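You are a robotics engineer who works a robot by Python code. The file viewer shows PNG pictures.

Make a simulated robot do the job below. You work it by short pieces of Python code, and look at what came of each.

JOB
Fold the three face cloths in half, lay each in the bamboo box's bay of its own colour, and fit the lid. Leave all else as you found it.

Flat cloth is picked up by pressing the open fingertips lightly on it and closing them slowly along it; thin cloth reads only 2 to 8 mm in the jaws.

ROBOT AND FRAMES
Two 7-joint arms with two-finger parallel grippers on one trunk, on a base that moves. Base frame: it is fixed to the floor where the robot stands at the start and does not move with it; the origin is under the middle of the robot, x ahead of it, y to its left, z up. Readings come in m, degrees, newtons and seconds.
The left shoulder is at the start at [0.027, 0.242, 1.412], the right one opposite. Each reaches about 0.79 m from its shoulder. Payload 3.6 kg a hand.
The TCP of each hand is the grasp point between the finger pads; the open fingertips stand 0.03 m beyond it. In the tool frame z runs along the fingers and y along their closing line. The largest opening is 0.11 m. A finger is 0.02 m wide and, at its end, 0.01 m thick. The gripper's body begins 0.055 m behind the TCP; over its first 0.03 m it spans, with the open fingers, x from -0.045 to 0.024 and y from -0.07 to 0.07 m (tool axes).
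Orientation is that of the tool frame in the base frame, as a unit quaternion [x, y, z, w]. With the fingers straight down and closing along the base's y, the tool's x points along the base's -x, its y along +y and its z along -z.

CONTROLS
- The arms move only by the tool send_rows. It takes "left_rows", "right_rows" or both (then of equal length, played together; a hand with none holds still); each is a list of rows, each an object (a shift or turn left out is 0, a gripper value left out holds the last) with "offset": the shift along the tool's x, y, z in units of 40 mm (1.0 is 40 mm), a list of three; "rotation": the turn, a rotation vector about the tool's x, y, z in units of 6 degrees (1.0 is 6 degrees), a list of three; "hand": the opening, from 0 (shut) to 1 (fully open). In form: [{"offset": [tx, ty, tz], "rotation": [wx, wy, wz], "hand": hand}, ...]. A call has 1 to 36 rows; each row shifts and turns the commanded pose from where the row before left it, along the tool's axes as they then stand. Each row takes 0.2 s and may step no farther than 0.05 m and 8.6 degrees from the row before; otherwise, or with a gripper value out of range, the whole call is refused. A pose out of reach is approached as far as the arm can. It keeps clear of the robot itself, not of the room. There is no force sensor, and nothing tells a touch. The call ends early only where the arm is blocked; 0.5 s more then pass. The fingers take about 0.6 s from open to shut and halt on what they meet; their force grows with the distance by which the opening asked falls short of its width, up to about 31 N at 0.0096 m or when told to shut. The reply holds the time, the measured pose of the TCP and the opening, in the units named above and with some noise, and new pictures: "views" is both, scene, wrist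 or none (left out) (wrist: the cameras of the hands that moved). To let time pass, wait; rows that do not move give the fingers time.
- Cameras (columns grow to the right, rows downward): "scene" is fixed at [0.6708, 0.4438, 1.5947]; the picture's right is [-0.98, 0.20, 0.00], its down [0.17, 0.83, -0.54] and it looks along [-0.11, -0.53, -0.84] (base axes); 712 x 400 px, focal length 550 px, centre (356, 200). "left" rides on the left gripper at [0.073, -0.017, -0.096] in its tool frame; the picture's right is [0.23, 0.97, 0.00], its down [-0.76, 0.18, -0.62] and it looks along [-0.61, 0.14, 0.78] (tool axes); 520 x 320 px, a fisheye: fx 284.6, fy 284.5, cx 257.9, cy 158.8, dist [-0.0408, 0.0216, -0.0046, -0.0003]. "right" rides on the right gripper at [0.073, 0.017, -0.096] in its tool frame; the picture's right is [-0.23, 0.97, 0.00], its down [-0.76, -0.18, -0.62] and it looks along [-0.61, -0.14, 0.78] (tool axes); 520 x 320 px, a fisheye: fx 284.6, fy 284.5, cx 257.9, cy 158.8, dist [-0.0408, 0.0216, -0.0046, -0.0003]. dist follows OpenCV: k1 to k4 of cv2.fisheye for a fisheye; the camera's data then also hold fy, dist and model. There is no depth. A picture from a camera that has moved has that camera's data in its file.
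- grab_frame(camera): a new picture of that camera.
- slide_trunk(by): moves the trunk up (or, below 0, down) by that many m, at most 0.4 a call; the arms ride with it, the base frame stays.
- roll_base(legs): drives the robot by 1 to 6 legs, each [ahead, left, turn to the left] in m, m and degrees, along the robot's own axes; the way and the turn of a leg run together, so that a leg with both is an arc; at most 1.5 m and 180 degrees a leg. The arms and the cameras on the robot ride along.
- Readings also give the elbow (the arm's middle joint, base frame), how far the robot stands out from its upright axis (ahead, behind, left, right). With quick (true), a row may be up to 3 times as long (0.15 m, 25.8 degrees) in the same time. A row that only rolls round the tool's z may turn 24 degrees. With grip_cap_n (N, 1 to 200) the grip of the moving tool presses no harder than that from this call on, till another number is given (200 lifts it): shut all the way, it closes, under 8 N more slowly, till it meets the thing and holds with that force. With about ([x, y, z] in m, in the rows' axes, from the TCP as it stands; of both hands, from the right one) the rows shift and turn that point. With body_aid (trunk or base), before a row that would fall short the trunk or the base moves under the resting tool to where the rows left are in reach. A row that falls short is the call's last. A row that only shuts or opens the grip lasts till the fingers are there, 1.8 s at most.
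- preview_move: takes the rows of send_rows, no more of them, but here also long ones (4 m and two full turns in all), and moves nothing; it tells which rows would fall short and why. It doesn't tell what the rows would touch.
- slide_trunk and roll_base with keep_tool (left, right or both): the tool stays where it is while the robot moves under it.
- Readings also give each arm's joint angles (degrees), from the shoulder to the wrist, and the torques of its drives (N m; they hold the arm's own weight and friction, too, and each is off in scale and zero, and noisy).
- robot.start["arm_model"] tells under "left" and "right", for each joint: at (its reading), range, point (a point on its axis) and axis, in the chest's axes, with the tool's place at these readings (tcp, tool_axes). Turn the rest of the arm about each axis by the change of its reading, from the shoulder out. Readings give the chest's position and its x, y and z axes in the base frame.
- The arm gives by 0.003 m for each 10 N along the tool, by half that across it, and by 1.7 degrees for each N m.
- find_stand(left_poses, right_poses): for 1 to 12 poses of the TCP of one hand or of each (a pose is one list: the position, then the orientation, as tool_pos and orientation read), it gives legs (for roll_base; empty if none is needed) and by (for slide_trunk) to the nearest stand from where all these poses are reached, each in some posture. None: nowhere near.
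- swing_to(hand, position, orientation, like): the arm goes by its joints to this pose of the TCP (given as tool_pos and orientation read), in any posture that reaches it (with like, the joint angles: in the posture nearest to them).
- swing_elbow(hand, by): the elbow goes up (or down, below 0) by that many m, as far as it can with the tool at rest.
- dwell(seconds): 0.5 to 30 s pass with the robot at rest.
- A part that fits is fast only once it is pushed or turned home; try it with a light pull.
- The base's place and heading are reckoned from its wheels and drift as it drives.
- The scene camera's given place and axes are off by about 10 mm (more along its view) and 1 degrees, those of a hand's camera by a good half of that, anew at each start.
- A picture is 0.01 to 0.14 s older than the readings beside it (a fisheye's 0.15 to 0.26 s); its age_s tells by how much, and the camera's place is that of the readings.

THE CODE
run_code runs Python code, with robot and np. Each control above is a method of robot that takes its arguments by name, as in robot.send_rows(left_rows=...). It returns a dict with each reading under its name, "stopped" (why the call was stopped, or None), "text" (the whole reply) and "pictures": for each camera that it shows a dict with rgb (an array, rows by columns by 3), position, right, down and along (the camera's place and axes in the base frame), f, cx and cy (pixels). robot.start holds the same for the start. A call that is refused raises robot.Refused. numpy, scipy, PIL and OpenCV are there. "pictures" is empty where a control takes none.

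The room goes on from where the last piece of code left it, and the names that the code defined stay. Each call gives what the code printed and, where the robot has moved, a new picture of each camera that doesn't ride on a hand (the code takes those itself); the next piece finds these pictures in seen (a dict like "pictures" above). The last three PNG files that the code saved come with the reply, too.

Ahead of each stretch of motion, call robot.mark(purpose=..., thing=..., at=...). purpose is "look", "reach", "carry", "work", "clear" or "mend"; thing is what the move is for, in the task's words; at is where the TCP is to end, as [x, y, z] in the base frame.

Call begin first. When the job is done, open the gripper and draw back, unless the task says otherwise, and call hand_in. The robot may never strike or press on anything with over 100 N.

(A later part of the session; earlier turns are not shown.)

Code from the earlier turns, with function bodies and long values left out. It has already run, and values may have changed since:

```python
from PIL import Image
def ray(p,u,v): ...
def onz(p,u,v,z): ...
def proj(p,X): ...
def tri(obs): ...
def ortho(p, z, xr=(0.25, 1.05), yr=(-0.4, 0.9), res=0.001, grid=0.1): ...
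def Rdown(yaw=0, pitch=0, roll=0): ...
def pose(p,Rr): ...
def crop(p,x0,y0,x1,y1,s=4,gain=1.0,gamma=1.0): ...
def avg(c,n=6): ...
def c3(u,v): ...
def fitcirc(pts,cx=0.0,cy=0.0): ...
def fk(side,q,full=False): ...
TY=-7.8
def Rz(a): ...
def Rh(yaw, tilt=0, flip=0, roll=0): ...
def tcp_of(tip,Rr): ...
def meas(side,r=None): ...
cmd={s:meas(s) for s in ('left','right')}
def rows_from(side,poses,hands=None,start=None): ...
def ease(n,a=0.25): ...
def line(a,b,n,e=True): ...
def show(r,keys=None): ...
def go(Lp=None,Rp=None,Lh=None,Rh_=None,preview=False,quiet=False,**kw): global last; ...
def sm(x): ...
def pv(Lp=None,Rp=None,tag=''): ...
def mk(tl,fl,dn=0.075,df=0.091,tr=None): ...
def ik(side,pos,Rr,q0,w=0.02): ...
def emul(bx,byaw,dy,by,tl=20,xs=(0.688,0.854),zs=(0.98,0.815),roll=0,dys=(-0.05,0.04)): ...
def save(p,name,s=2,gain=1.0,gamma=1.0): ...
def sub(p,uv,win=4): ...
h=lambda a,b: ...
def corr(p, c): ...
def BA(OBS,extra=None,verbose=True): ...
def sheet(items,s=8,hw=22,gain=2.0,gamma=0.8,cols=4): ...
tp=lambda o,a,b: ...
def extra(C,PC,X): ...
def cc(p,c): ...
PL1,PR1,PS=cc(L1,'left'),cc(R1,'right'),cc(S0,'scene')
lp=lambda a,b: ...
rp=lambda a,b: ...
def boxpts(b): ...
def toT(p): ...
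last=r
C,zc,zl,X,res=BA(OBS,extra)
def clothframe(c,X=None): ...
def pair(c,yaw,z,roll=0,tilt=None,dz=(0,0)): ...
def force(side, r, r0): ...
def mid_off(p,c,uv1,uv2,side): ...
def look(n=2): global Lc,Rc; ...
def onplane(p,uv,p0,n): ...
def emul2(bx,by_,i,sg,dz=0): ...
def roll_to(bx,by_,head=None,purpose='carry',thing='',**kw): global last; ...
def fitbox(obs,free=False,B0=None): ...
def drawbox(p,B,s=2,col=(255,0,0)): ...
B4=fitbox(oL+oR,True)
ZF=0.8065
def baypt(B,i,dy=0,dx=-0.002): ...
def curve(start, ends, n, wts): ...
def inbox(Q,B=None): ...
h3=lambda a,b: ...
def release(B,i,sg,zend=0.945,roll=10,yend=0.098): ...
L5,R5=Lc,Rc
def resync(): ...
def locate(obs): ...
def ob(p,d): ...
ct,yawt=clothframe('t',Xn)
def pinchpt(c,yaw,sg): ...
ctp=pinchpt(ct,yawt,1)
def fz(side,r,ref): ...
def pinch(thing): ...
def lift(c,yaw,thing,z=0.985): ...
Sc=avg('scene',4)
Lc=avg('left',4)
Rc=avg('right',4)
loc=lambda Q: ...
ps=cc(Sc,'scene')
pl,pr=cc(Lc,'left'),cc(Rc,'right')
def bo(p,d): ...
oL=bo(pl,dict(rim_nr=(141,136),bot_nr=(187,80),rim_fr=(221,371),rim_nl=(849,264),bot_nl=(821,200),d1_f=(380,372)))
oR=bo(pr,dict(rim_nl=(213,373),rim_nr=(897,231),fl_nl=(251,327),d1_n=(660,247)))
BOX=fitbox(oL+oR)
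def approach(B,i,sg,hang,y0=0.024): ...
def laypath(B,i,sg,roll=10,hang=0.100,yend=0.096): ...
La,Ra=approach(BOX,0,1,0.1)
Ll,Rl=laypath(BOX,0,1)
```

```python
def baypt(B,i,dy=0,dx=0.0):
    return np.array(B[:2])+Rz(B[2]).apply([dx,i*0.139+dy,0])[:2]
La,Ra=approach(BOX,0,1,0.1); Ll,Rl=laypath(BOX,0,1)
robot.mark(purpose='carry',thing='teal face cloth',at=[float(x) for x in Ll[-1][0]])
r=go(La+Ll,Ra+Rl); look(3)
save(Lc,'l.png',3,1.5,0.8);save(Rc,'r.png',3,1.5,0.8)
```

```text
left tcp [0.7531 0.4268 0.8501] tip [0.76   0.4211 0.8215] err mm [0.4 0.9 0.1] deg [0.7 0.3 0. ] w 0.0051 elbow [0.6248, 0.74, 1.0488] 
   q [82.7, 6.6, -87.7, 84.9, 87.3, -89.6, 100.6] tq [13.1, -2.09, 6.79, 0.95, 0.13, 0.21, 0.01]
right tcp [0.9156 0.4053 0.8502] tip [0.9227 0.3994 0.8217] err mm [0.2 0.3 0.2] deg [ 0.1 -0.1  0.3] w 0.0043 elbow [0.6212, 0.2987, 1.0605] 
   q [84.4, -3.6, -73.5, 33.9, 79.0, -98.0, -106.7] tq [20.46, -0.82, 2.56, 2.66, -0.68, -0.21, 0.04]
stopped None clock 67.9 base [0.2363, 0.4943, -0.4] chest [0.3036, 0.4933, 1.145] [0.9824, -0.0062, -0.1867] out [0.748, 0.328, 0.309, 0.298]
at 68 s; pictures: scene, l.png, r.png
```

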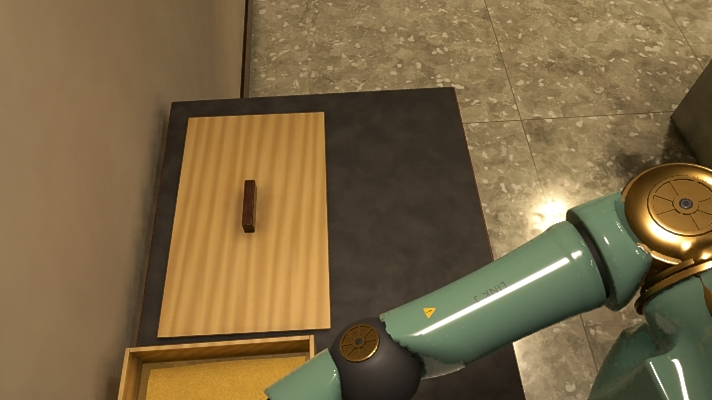

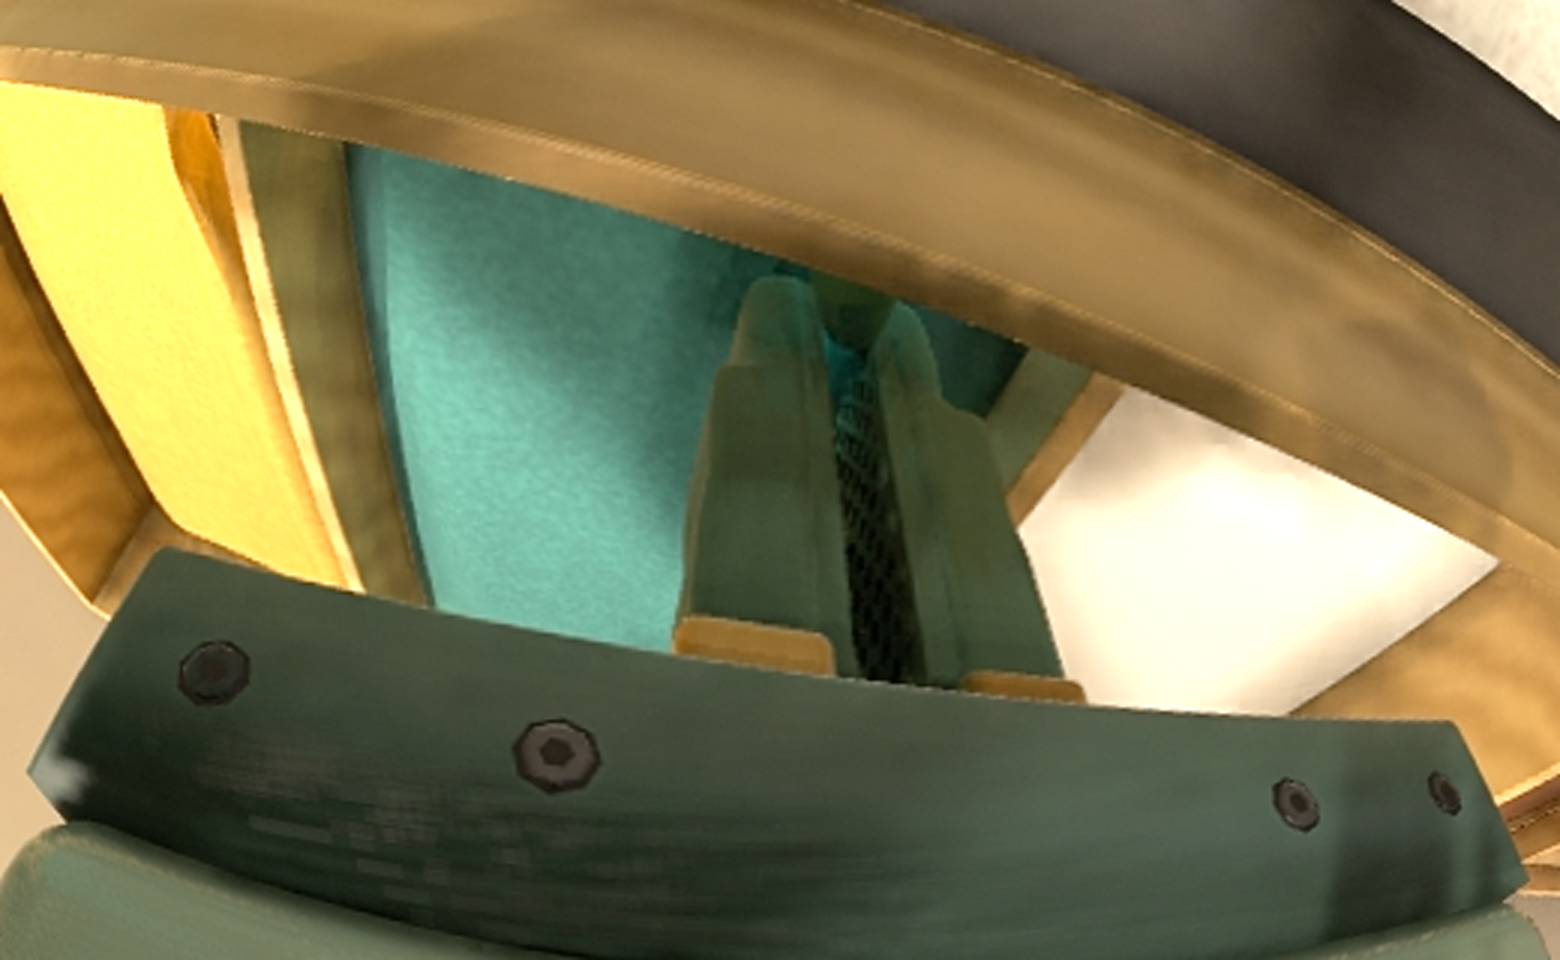

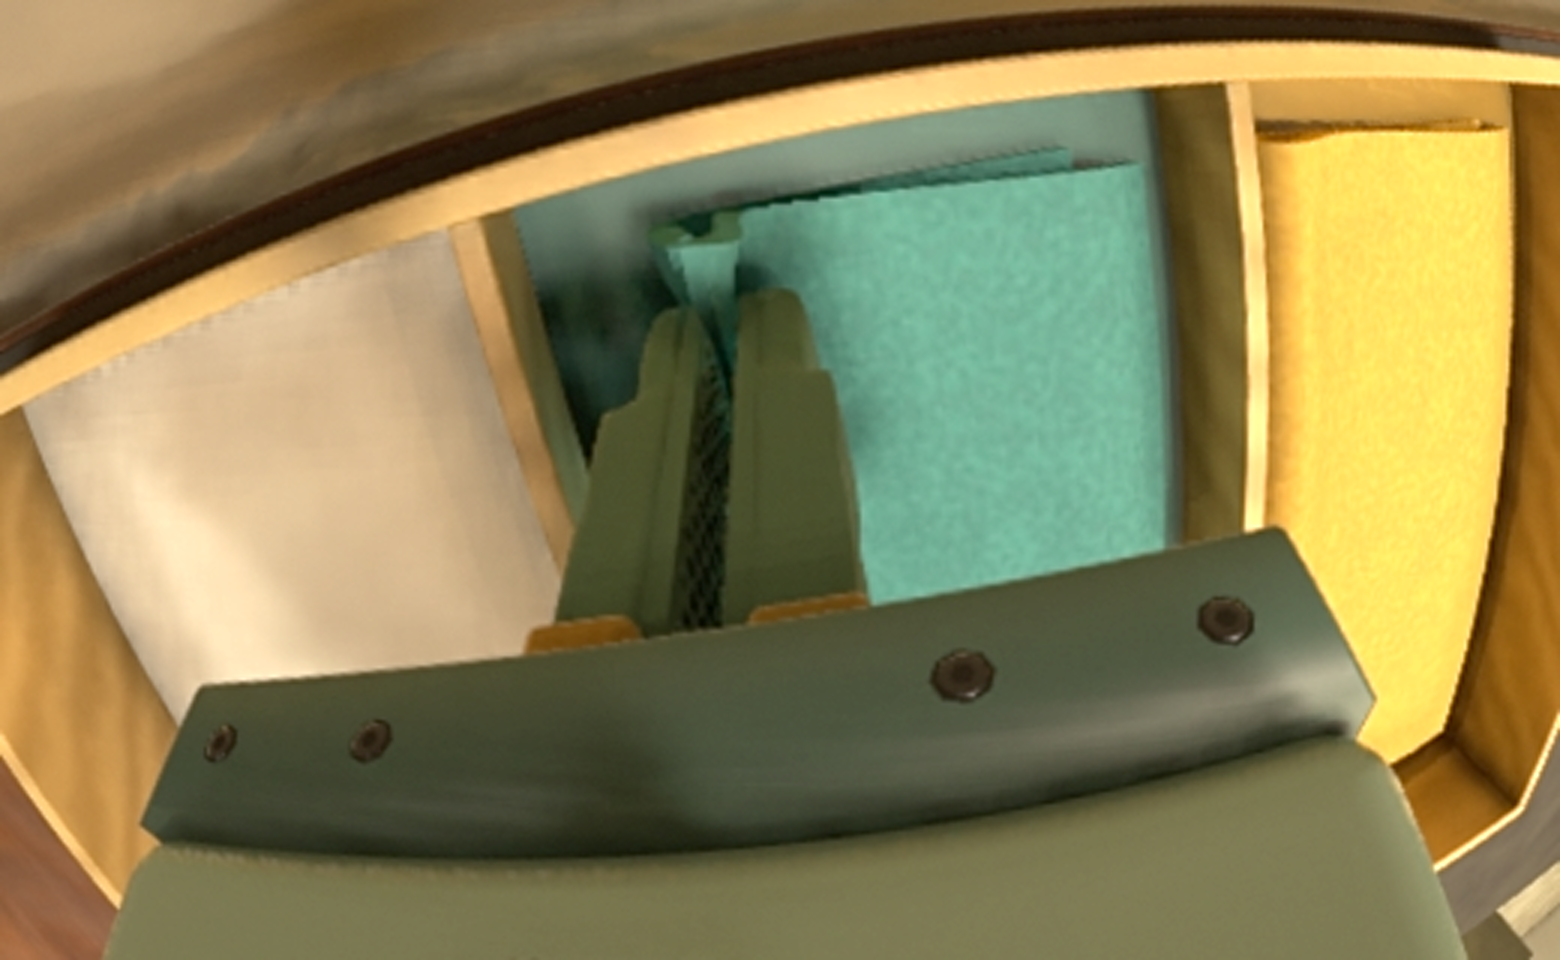

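```python
pr=cc(Rc,'right'); pl=cc(Lc,'left')
print('top corner',inbox(onz(pr,*h3(1138,163),ZF+0.007)),'bottom corner',inbox(onz(pr,*h3(1070,149),ZF+0.005)),'top edge mid',inbox(onz(pr,*h3(1166,530),ZF+0.006)),'near',inbox(onz(pl,*h3(382,160),ZF+0.006)))
Lp,Rp,hs=release(BOX,0,1,yend=0.096)
r=go(Lp,Rp,preview=True)
if 'every row' in r['text']:
    robot.mark(purpose='clear',thing='teal face cloth',at=[float(x) for x in Lp[-1][0]])
    r=go(Lp,Rp,hs,hs); look(3)
    save(Lc,'l.png',3,1.3,0.8);save(Rc,'r.png',3,1.3,0.8)
```

```text
top corner [ 0.1055 -0.0564  0.8135] bottom corner [ 0.1099 -0.0422  0.8115] top edge mid [ 0.0201 -0.0582  0.8125] near [-0.083  -0.0518  0.8125]
every row is in reach
left tcp [0.717  0.3977 0.977 ] tip [0.7246 0.3969 0.948 ] err mm [ 0.1  0.5 -0.5] deg [0.3 0.2 0.1] w 0.0492 elbow [0.6314, 0.6938, 1.1505] 
   q [102.6, -2.5, -88.5, 86.5, 112.1, -109.1, 117.1] tq [13.6, -0.75, 7.24, -1.49, -0.16, -0.05, 0.05]
right tcp [0.8804 0.376  0.9778] tip [0.888  0.3749 0.9488] err mm [ 0.9 -0.3  0.3] deg [-0.2  0.2 -0.1] w 0.0493 elbow [0.627, 0.1902, 1.0945] 
   q [89.5, 15.9, -65.7, 70.0, 100.2, -119.8, -85.4] tq [19.84, -0.12, 4.35, 2.15, -0.14, -0.15, 0.05]
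stopped None clock 70.4 base [0.2363, 0.4943, -0.4] chest [0.304, 0.493, 1.1464] [0.9822, -0.0061, -0.1877] out [0.709, 0.328, 0.297, 0.379]
at 70 s; pictures: scene, l.png, r.png
```

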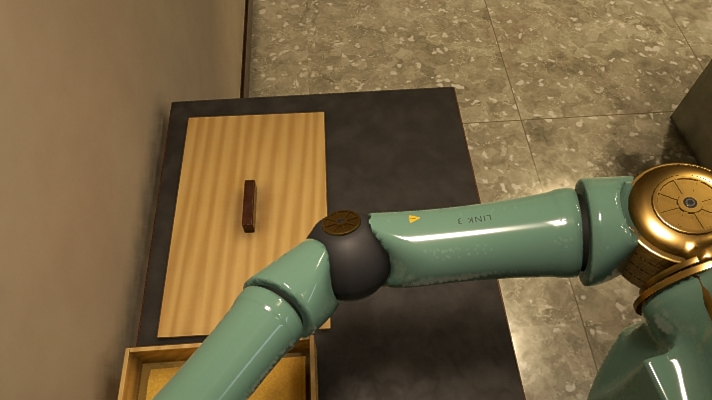

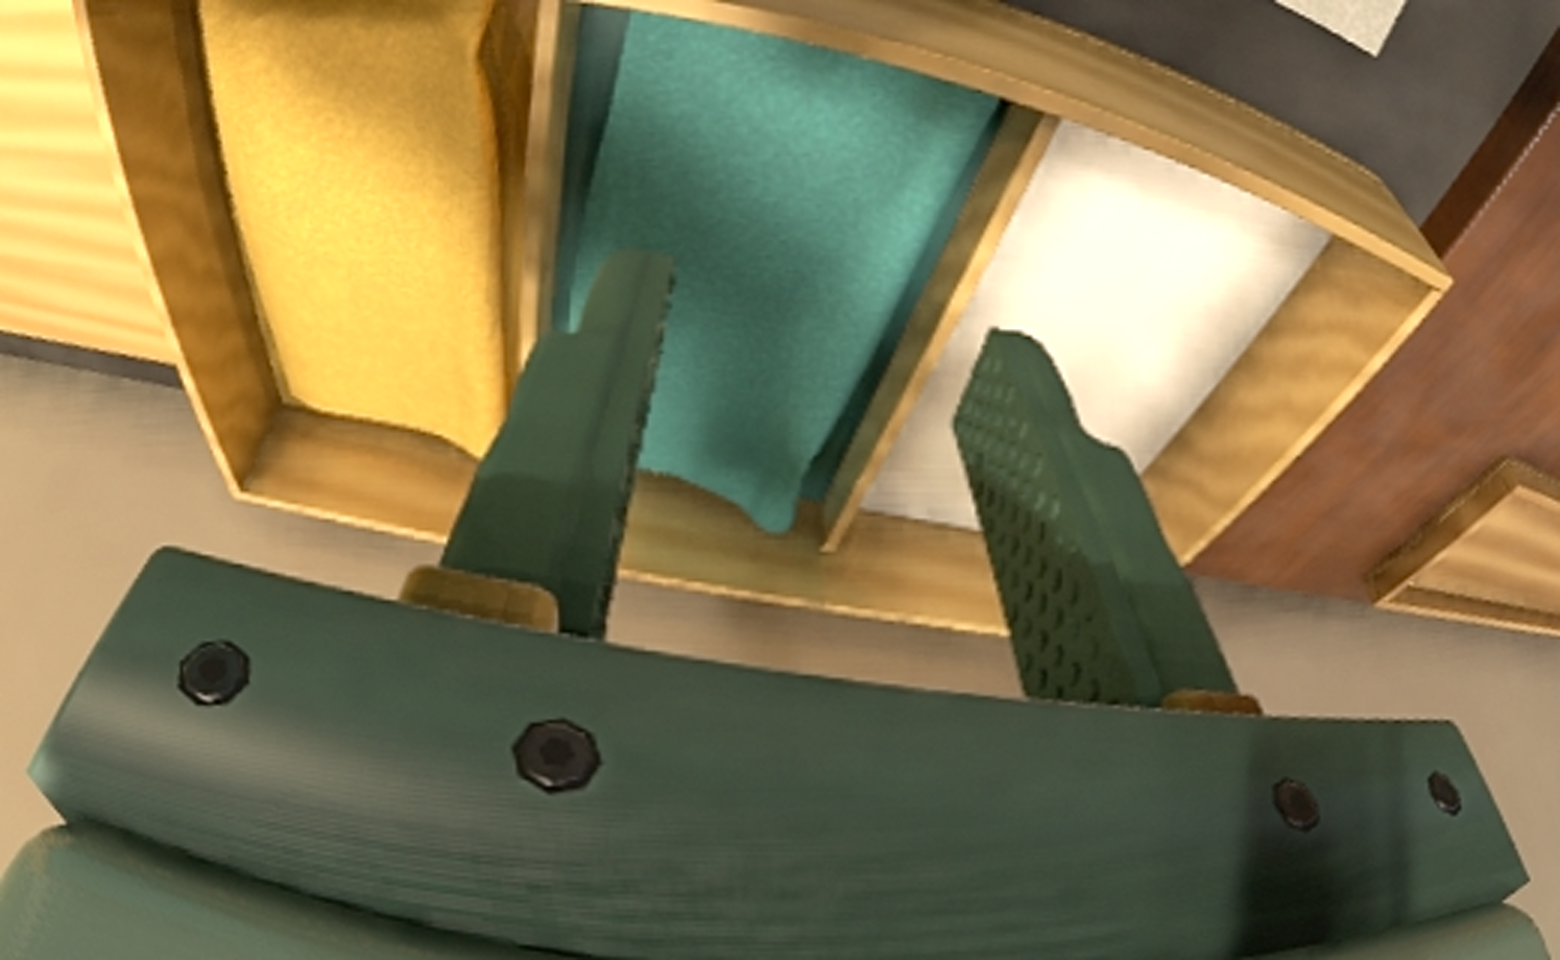

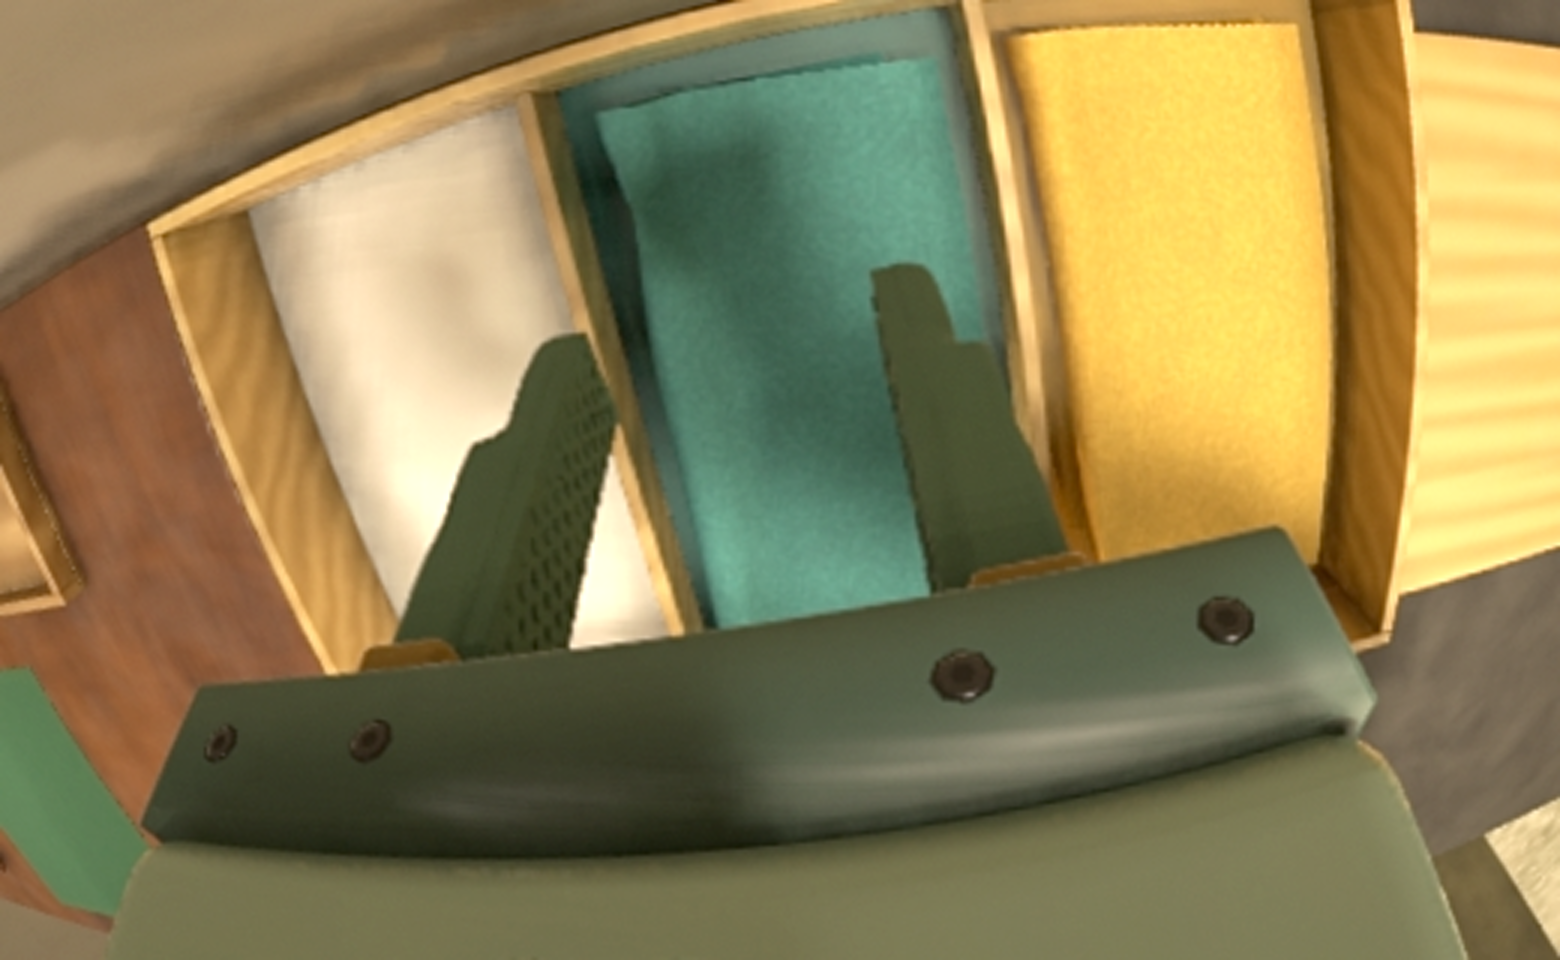

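```python
pr=cc(Rc,'right'); pl=cc(Lc,'left'); L6,R6=Lc,Rc
Q,e=tri([(pl,*h3(778,530)),(pr,*h3(606,116))]); print('teal ear',inbox(Q),e)
Q,e=tri([(cc(L5,'left'),*h3(795,510)),(cc(R5,'right'),*h3(600,118))]); print('yellow ear',inbox(Q,B4),e)
def emul3(bx,by_,i,sg,hang=0.103):
    sh=Rz(TY).apply([bx,by_,0])-[*last['robot x, y, heading'][:2],0]
    B=np.array(BOX); B[:2]-=sh[:2]
    La,Ra=approach(B,i,sg,hang); Ll,Rl=laypath(B,i,sg,hang=hang)
    pv(La+Ll,Ra+Rl,f'bx {bx} by {by_}')
for bx in (0.145,0.155,0.165):
    for by_ in (0.59,0.61,0.63): emul3(bx,by_,1,-1)
```

```text
teal ear [0.1042 0.0417 0.838 ] [0.001, 0.001]
yellow ear [ 0.1043 -0.0893  0.8282] [0.0001, 0.0001]
bx 0.145 by 0.59 : right hand would fall short: row 8, 9, 15, 16 (row 8: the arm is stretched; short by 0.014 m and 0.0 degrees; another posture of the arm reaches the last pose; )
bx 0.145 by 0.61 : right hand would fall short: row 8, 9, 15, 16 (row 8: the arm is stretched; short by 0.004 m and 0.0 degrees; another posture of the arm reaches the last pose; )
bx 0.145 by 0.63 : right hand would fall short: row 16 (row 16: the arm is stretched; short by 0.01 m and 0.0 degrees; another posture of the arm reaches the last pose; )
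bx 0.155 by 0.59 : right hand would fall short: row 8, 9, 15, 16 (row 8: the arm is stretched; short by 0.005 m and 0.0 degrees; another posture of the arm reaches the last pose; )
bx 0.155 by 0.61 : right hand would fall short: row 16 (row 16: the arm is stretched; short by 0.011 m and 0.0 degrees; another posture of the arm reaches the last pose; )
bx 0.155 by 0.63 : every row is in reach
bx 0.165 by 0.59 : right hand would fall short: row 15, 16 (row 15: the arm is stretched; short by 0.007 m and 0.0 degrees; another posture of the arm reaches the last pose; )
bx 0.165 by 0.61 : every row is in reach
bx 0.165 by 0.63 : every row is in reach
at 70 s; pictures: scene
```

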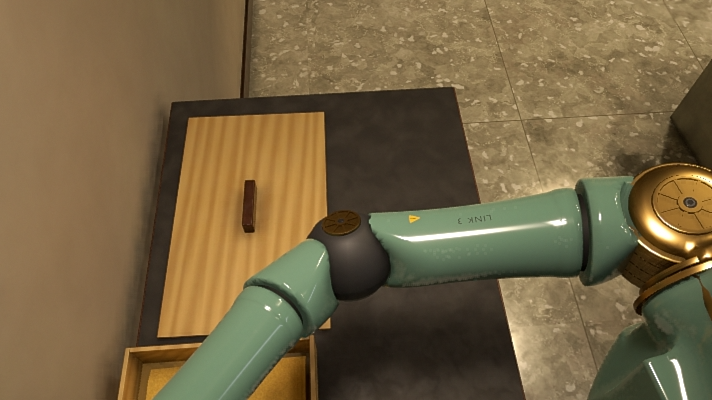

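```python
Lc=avg('left',8);Rc=avg('right',8)
Image.fromarray(np.hstack([crop(Lc,200,20,350,200,6,2,0.8),crop(Rc,170,0,290,180,6,2,0.8)])).save('a.png')
```

```text
at 70 s; pictures: a.png
```

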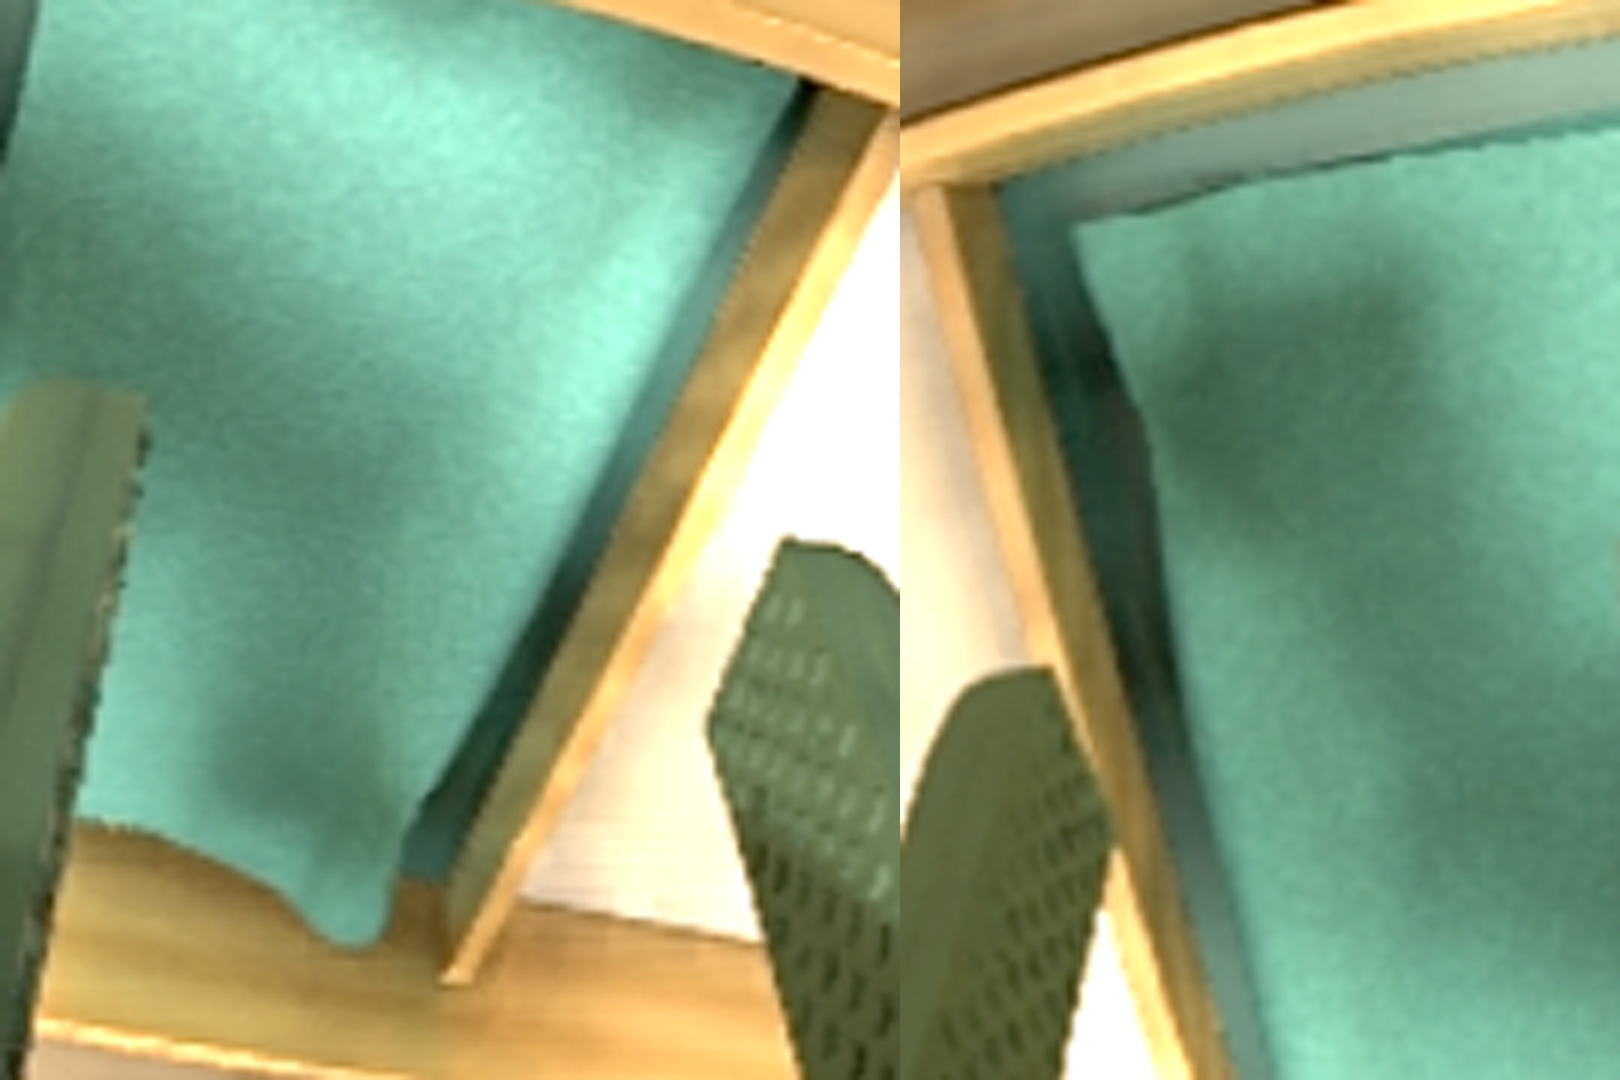

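```python
r=roll_to(0.035,0.595,purpose='reach',thing='white face cloth')
resync(); look(4)
```

```text
left tcp [0.5952 0.4871 0.9775] tip [0.6028 0.4863 0.9485] err mm [ 0.2 -0.6  0. ] deg [ 0.3  0.1 -0. ] w 0.0492 elbow [0.5168, 0.7788, 1.151] 
   q [102.6, -2.4, -88.4, 86.5, 112.0, -109.1, 117.1] tq [13.19, -0.09, 7.13, -1.14, -0.22, 0.0, 0.02]
right tcp [0.7585 0.4648 0.9789] tip [0.7661 0.4637 0.9499] err mm [ 0.9 -2.3  1.4] deg [-0.2  0.2 -0.2] w 0.0493 elbow [0.5044, 0.2768, 1.095] 
   q [89.5, 15.8, -65.8, 69.9, 100.3, -119.8, -85.4] tq [19.82, -0.68, 4.63, 2.06, -0.31, -0.06, 0.02]
stopped None clock 72.0 base [0.1142, 0.584, -0.3] chest [0.1827, 0.5833, 1.146] [0.9823, -0.0063, -0.1872] out [0.709, 0.314, 0.298, 0.378]
base in table frame [0.0339 0.5941]
resync [ 0.55   -1.4623  0.2167] yaw err -0.10855514241354249
at 72 s; pictures: scene, l.png, r.png
```

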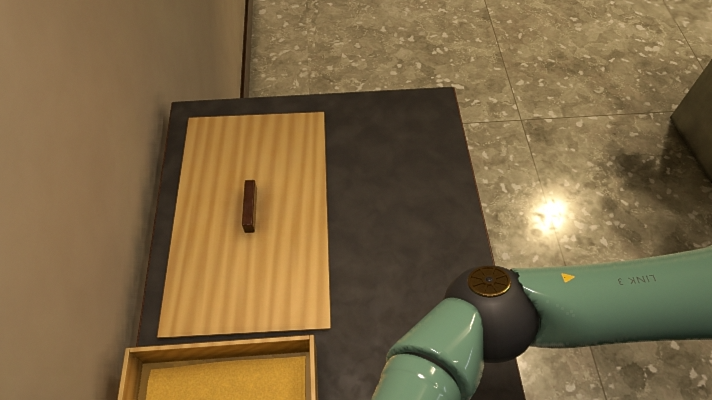

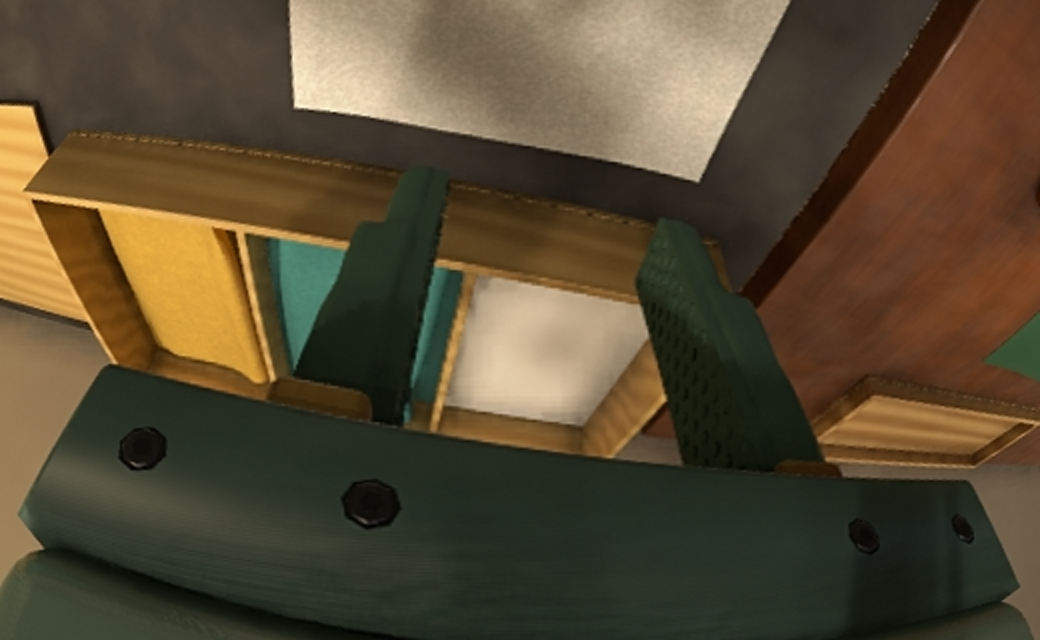

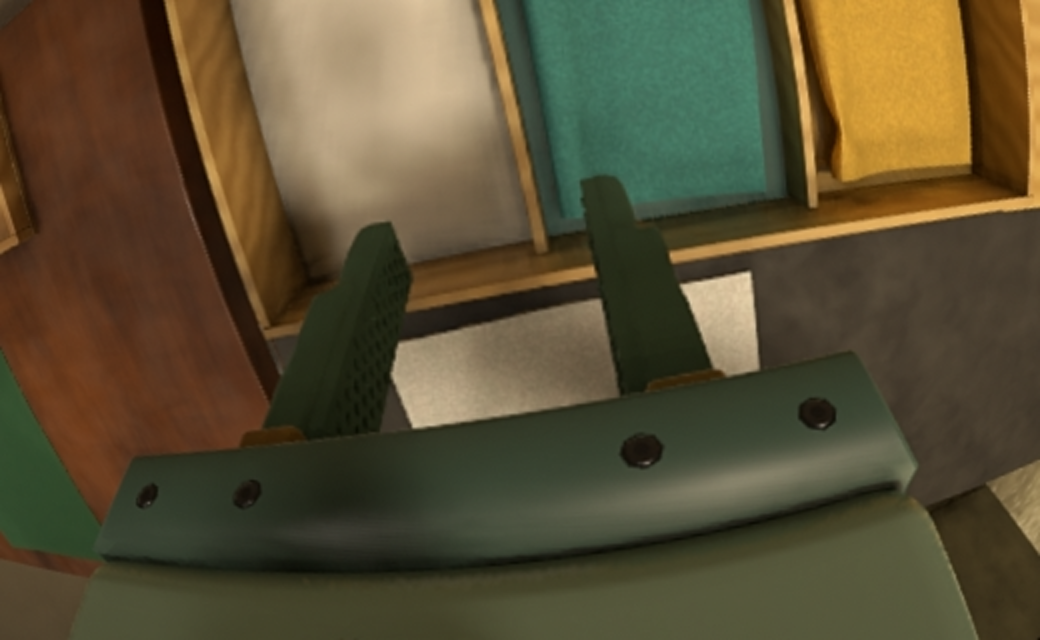

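```python
pl,pr=cc(Lc,'left'),cc(Rc,'right')
oL=ob(pl,dict(wfr=(294,106),wfl=(699,182))); oR=ob(pr,dict(wfr=(751,271)))
Xn=locate(oL+oR); cw,yaww=clothframe('w',Xn); print(cw,yaww)
print([onz(p,*uv,zc) for p,k,uv in oL+oR], Xn['wfr'],Xn['wfl'])
OFF=0.008; cwp=pinchpt(cw,yaww,-1)
a,b=pair(cwp,yaww,0.8037); n=15
Lp=curve(cmd['left'],a,n,((0,0.62),(0.26,1))); Rp=curve(cmd['right'],b,n,((0,0.62),(0.26,1)))
print([(toT(p_)[0].round(3),(p_[2]-0.029).round(3)) for p_,R_ in Rp])
r=go(Lp,Rp,preview=True)
if 'every row' in r['text'] and abs(yaww+5.8)<1.2:
    robot.mark(purpose='reach',thing='white face cloth',at=[float(x) for x in a[0]])
    r=go(Lp,Rp); look(3)
```

```text
drift [-0.0008 -0.006  -0.6858] [ 0.6 -1.6  0.1  0.   0.5 -1.4]
[0.5705 0.4829] -6.26500042328054
[array([0.6699, 0.3604, 0.8032]), array([0.692 , 0.5805, 0.8032]), array([0.6663, 0.3624, 0.8032])] [0.6678 0.3615 0.8031] [0.6921 0.5807 0.8032]
[(np.float64(0.684), np.float64(0.949)), (np.float64(0.675), np.float64(0.949)), (np.float64(0.661), np.float64(0.949)), (np.float64(0.644), np.float64(0.949)), (np.float64(0.627), np.float64(0.945)), (np.float64(0.609), np.float64(0.935)), (np.float64(0.595), np.float64(0.921)), (np.float64(0.584), np.float64(0.904)), (np.float64(0.578), np.float64(0.885)), (np.float64(0.578), np.float64(0.865)), (np.float64(0.578), np.float64(0.847)), (np.float64(0.578), np.float64(0.83)), (np.float64(0.578), np.float64(0.816)), (np.float64(0.578), np.float64(0.807)), (np.float64(0.578), np.float64(0.804))]
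every row is in reach
left tcp [0.4868 0.5    0.8338] tip [0.4947 0.4991 0.8049] err mm [ 0.7 -0.2  1.1] deg [-0.1 -0.3  0.2] w 0.0492 elbow [0.5086, 0.7764, 1.0784] 
   q [90.2, -2.6, -104.5, 104.8, 92.2, -100.6, 137.5] tq [9.18, -1.79, 5.21, -0.02, 0.26, 0.19, 0.06]
right tcp [0.6497 0.4817 0.8343] tip [0.6573 0.4809 0.8053] err mm [ 0.6 -0.6  1.6] deg [ 0.1  0.1 -0.1] w 0.0493 elbow [0.4622, 0.2325, 1.0018] 
   q [71.7, 24.8, -74.5, 96.6, 85.8, -110.3, -72.0] tq [13.89, 0.62, 4.03, 2.1, -0.06, -0.42, 0.01]
stopped None clock 75.4 base [0.1146, 0.5837, -0.3] chest [0.183, 0.5828, 1.1461] [0.9823, -0.0063, -0.1871] out [0.6, 0.314, 0.298, 0.415]
at 75 s; pictures: scene, l.png, r.png
```

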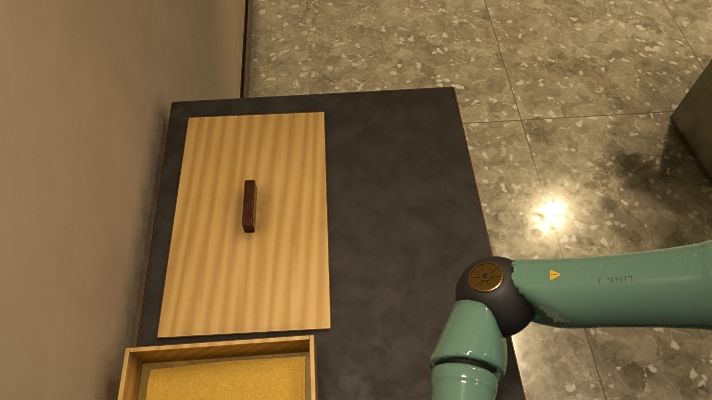

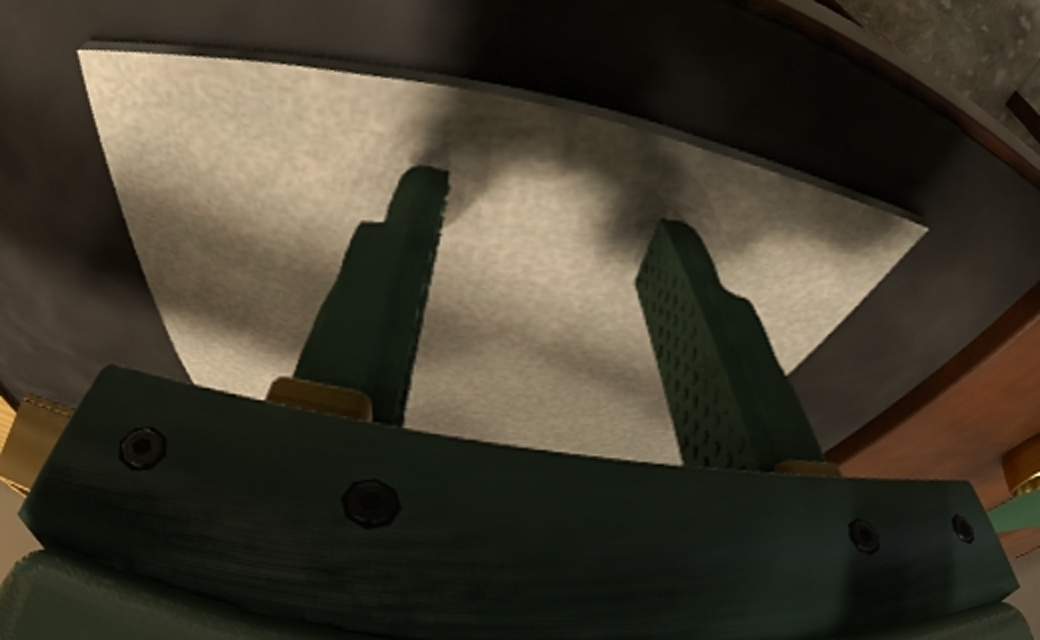

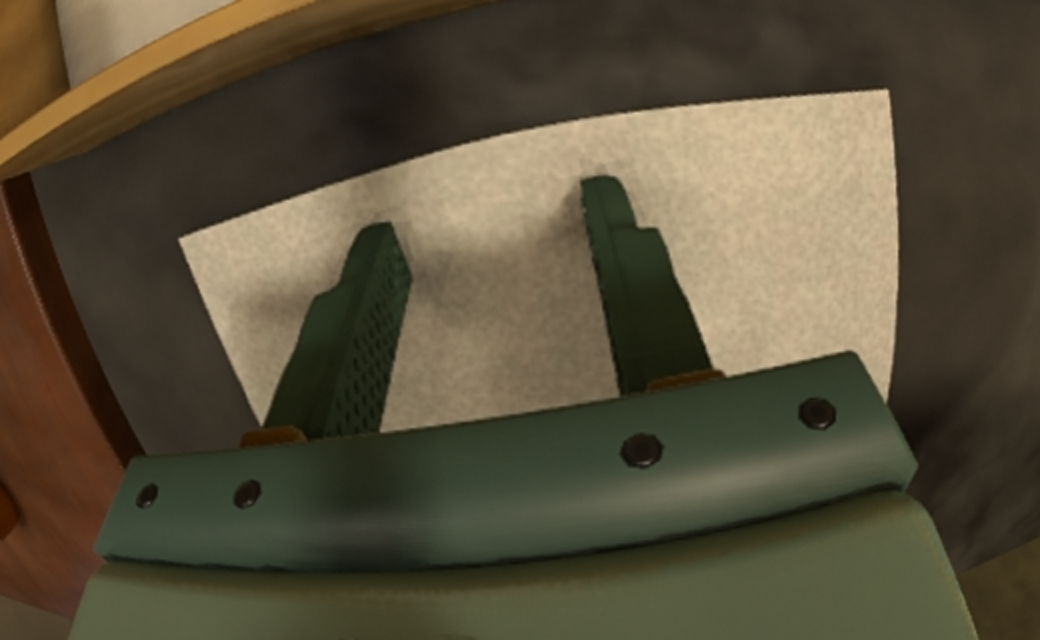

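```python
yawc=yaww
mid_off(Lc,'left',(77,50),(929,229),'left'); mid_off(Rc,'right',(178,240),(889,90),'right')
r=pinch('white face cloth'); look()
```

```text
[0.4494 0.3844 0.8032] [0.4715 0.6025 0.8032] 0.21925004601785894 [-0.0334 -0.0093 -0.0017]
[0.6894 0.5791 0.8032] [0.6674 0.3611 0.8032] 0.219101284293007 [ 0.0221 -0.0084 -0.0021]
left tcp [0.487  0.4999 0.8338] tip [0.4947 0.4992 0.8048] err mm [ 0.9 -0.3  1.5] deg [0.2 0.  0.1] w 0.0042 elbow [0.5104, 0.7777, 1.0767] 
   q [90.3, -2.7, -104.5, 104.6, 92.6, -100.5, 137.3] tq [9.36, -2.14, 5.8, 0.25, 0.28, 0.21, 0.02]
right tcp [0.6496 0.4816 0.8342] tip [0.6572 0.4807 0.8052] err mm [ 0.5 -0.7  1.9] deg [-0.1  0.3 -0.2] w 0.0043 elbow [0.4638, 0.232, 1.0061] 
   q [71.8, 24.7, -74.6, 96.6, 85.9, -110.5, -71.7] tq [14.04, 0.0, 4.27, 2.5, -0.18, 0.03, 0.04]
stopped None clock 80.7 base [0.1146, 0.5837, -0.3] chest [0.1836, 0.5816, 1.1457] [0.9823, -0.0064, -0.1874] out [0.6, 0.314, 0.298, 0.415]
at 81 s; pictures: scene, l.png, r.png
```

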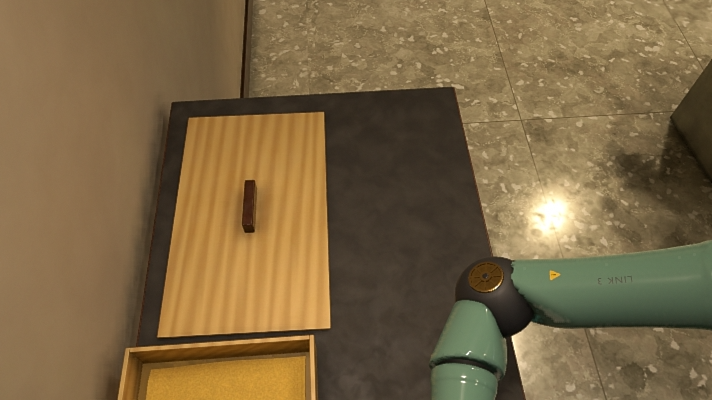

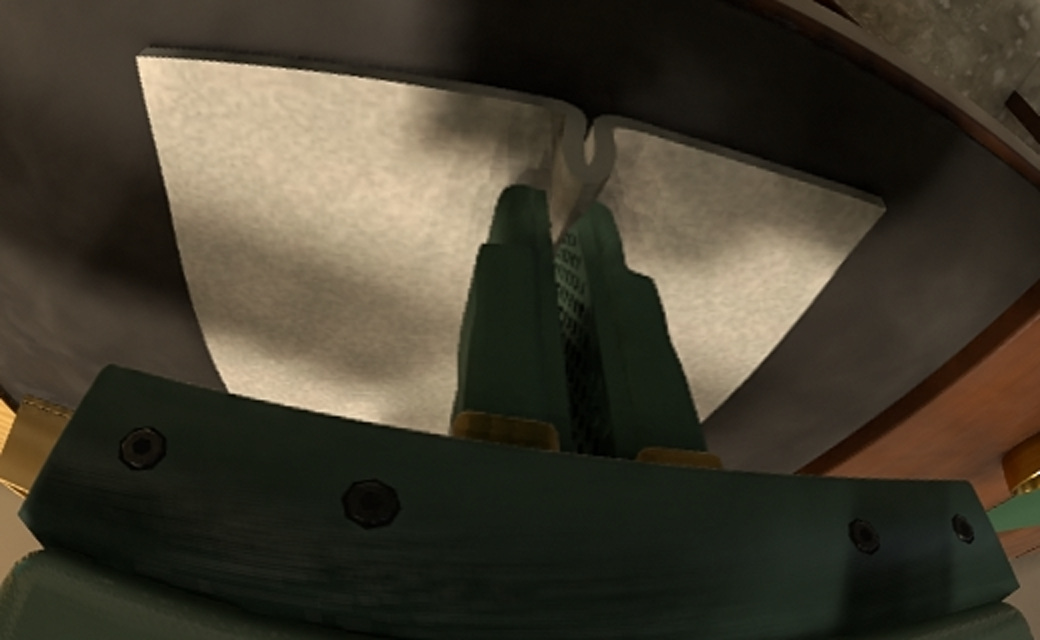

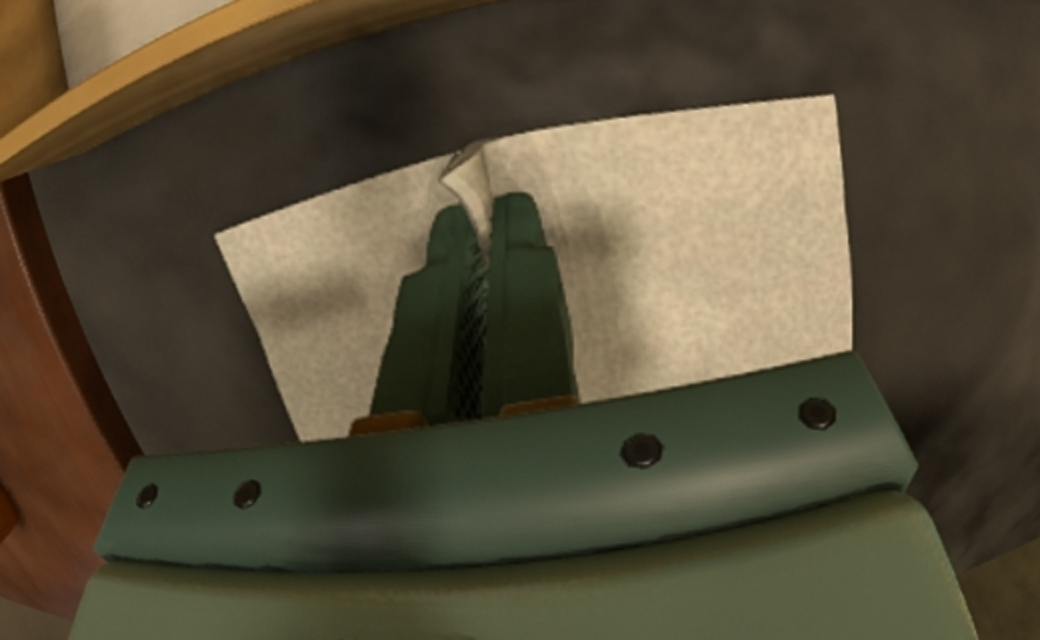

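```python
mid_off(Lc,'left',(136,57),(886,209),'left'); mid_off(Rc,'right',(215,236),(835,95),'right')
lift(cwp,yaww,'white face cloth',0.988)
```

```text
[0.4532 0.4044 0.8032] [0.4694 0.5825 0.8032] 0.17879784708328725 [-0.0326 -0.0093 -0.0016]
[0.6858 0.5646 0.8032] [0.6692 0.3807 0.8032] 0.18466332376329994 [ 0.0211 -0.0058 -0.002 ]
every row is in reach
left tcp [0.4875 0.499  1.017 ] tip [0.4951 0.4983 0.988 ] err mm [ 1.4 -1.2  0. ] deg [0.3 0.3 0.1] w 0.0042 elbow [0.509, 0.7847, 1.2147] 
   q [114.6, -1.3, -89.5, 108.2, 123.8, -108.9, 138.8] tq [11.06, 0.9, 7.13, -2.95, -0.06, -0.14, -0.06]
right tcp [0.6493 0.482  1.0173] tip [0.6568 0.4811 0.9883] err mm [ 0.2 -0.3  0.3] deg [-0.1  0.4 -0.1] w 0.0043 elbow [0.4931, 0.2305, 1.1295] 
   q [96.9, 25.5, -73.8, 100.2, 119.5, -127.5, -57.9] tq [17.33, -0.21, 5.34, -0.1, -0.38, -0.29, -0.06]
stopped None clock 83.5 base [0.1146, 0.5837, -0.3] chest [0.1857, 0.5817, 1.1445] [0.982, -0.0064, -0.1888] out [0.601, 0.314, 0.296, 0.418]
at 84 s; pictures: scene, l.png, r.png
```

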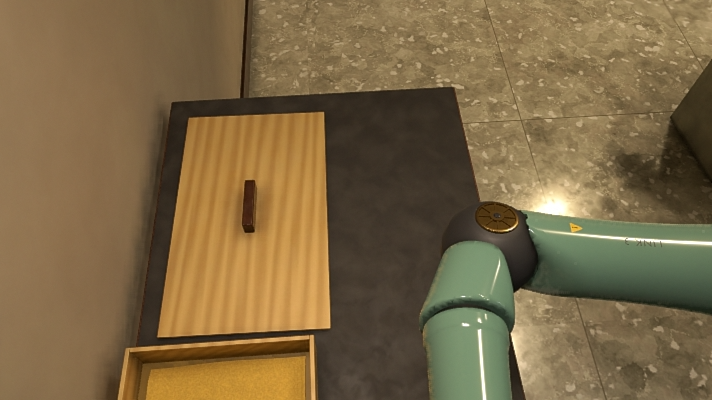

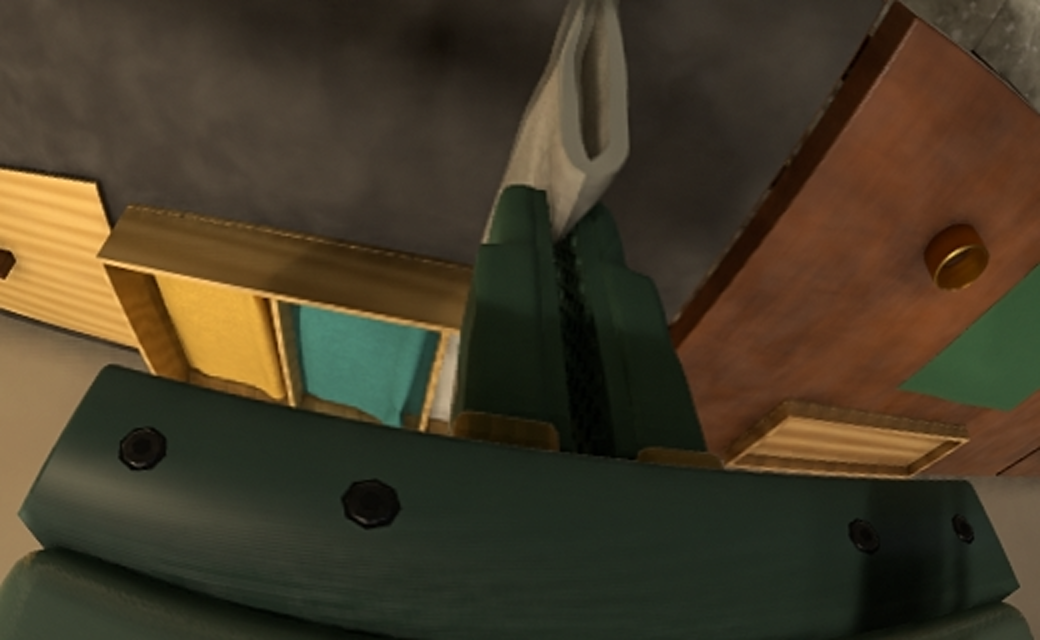

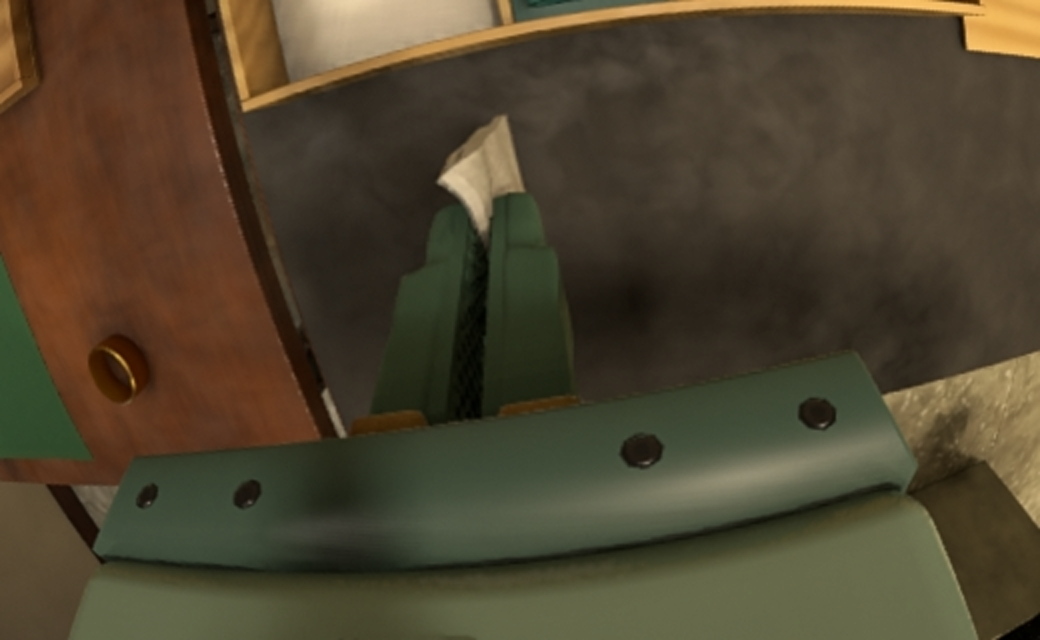

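```python
r=roll_to(0.160,0.632,thing='white face cloth')
resync(); look(4)
```

```text
left tcp [0.5922 0.5173 1.0167] tip [0.5998 0.5165 0.9877] err mm [-0.4  3.5 -0.3] deg [0.1 0.1 0.2] w 0.0042 elbow [0.6161, 0.8009, 1.2136] 
   q [114.6, -1.3, -89.5, 108.2, 123.8, -108.9, 138.8] tq [10.55, 0.9, 6.95, -2.58, -0.11, -0.13, 0.03]
right tcp [0.7546 0.4998 1.0167] tip [0.7621 0.4989 0.9877] err mm [-1.   4.2 -0.3] deg [-0.1  0.4 -0. ] w 0.0043 elbow [0.5994, 0.246, 1.1282] 
   q [96.8, 25.5, -73.8, 100.2, 119.4, -127.5, -58.0] tq [16.91, -0.08, 5.34, 0.23, -0.38, -0.26, 0.0]
stopped stopped in leg 1: the robot was blocked (the scanner: something stands in the base's way); the commanded pose is now the measured one clock 89.7 base [0.2212, 0.5979, -0.4] chest [0.2897, 0.5973, 1.1445] [0.982, -0.0061, -0.1888] out [0.601, 0.308, 0.296, 0.418]
base in table frame [0.138  0.6224]
resync [-0.6564  3.8705 -0.0833] yaw err 0.12045883478273026
at 90 s; pictures: scene, l.png, r.png
```

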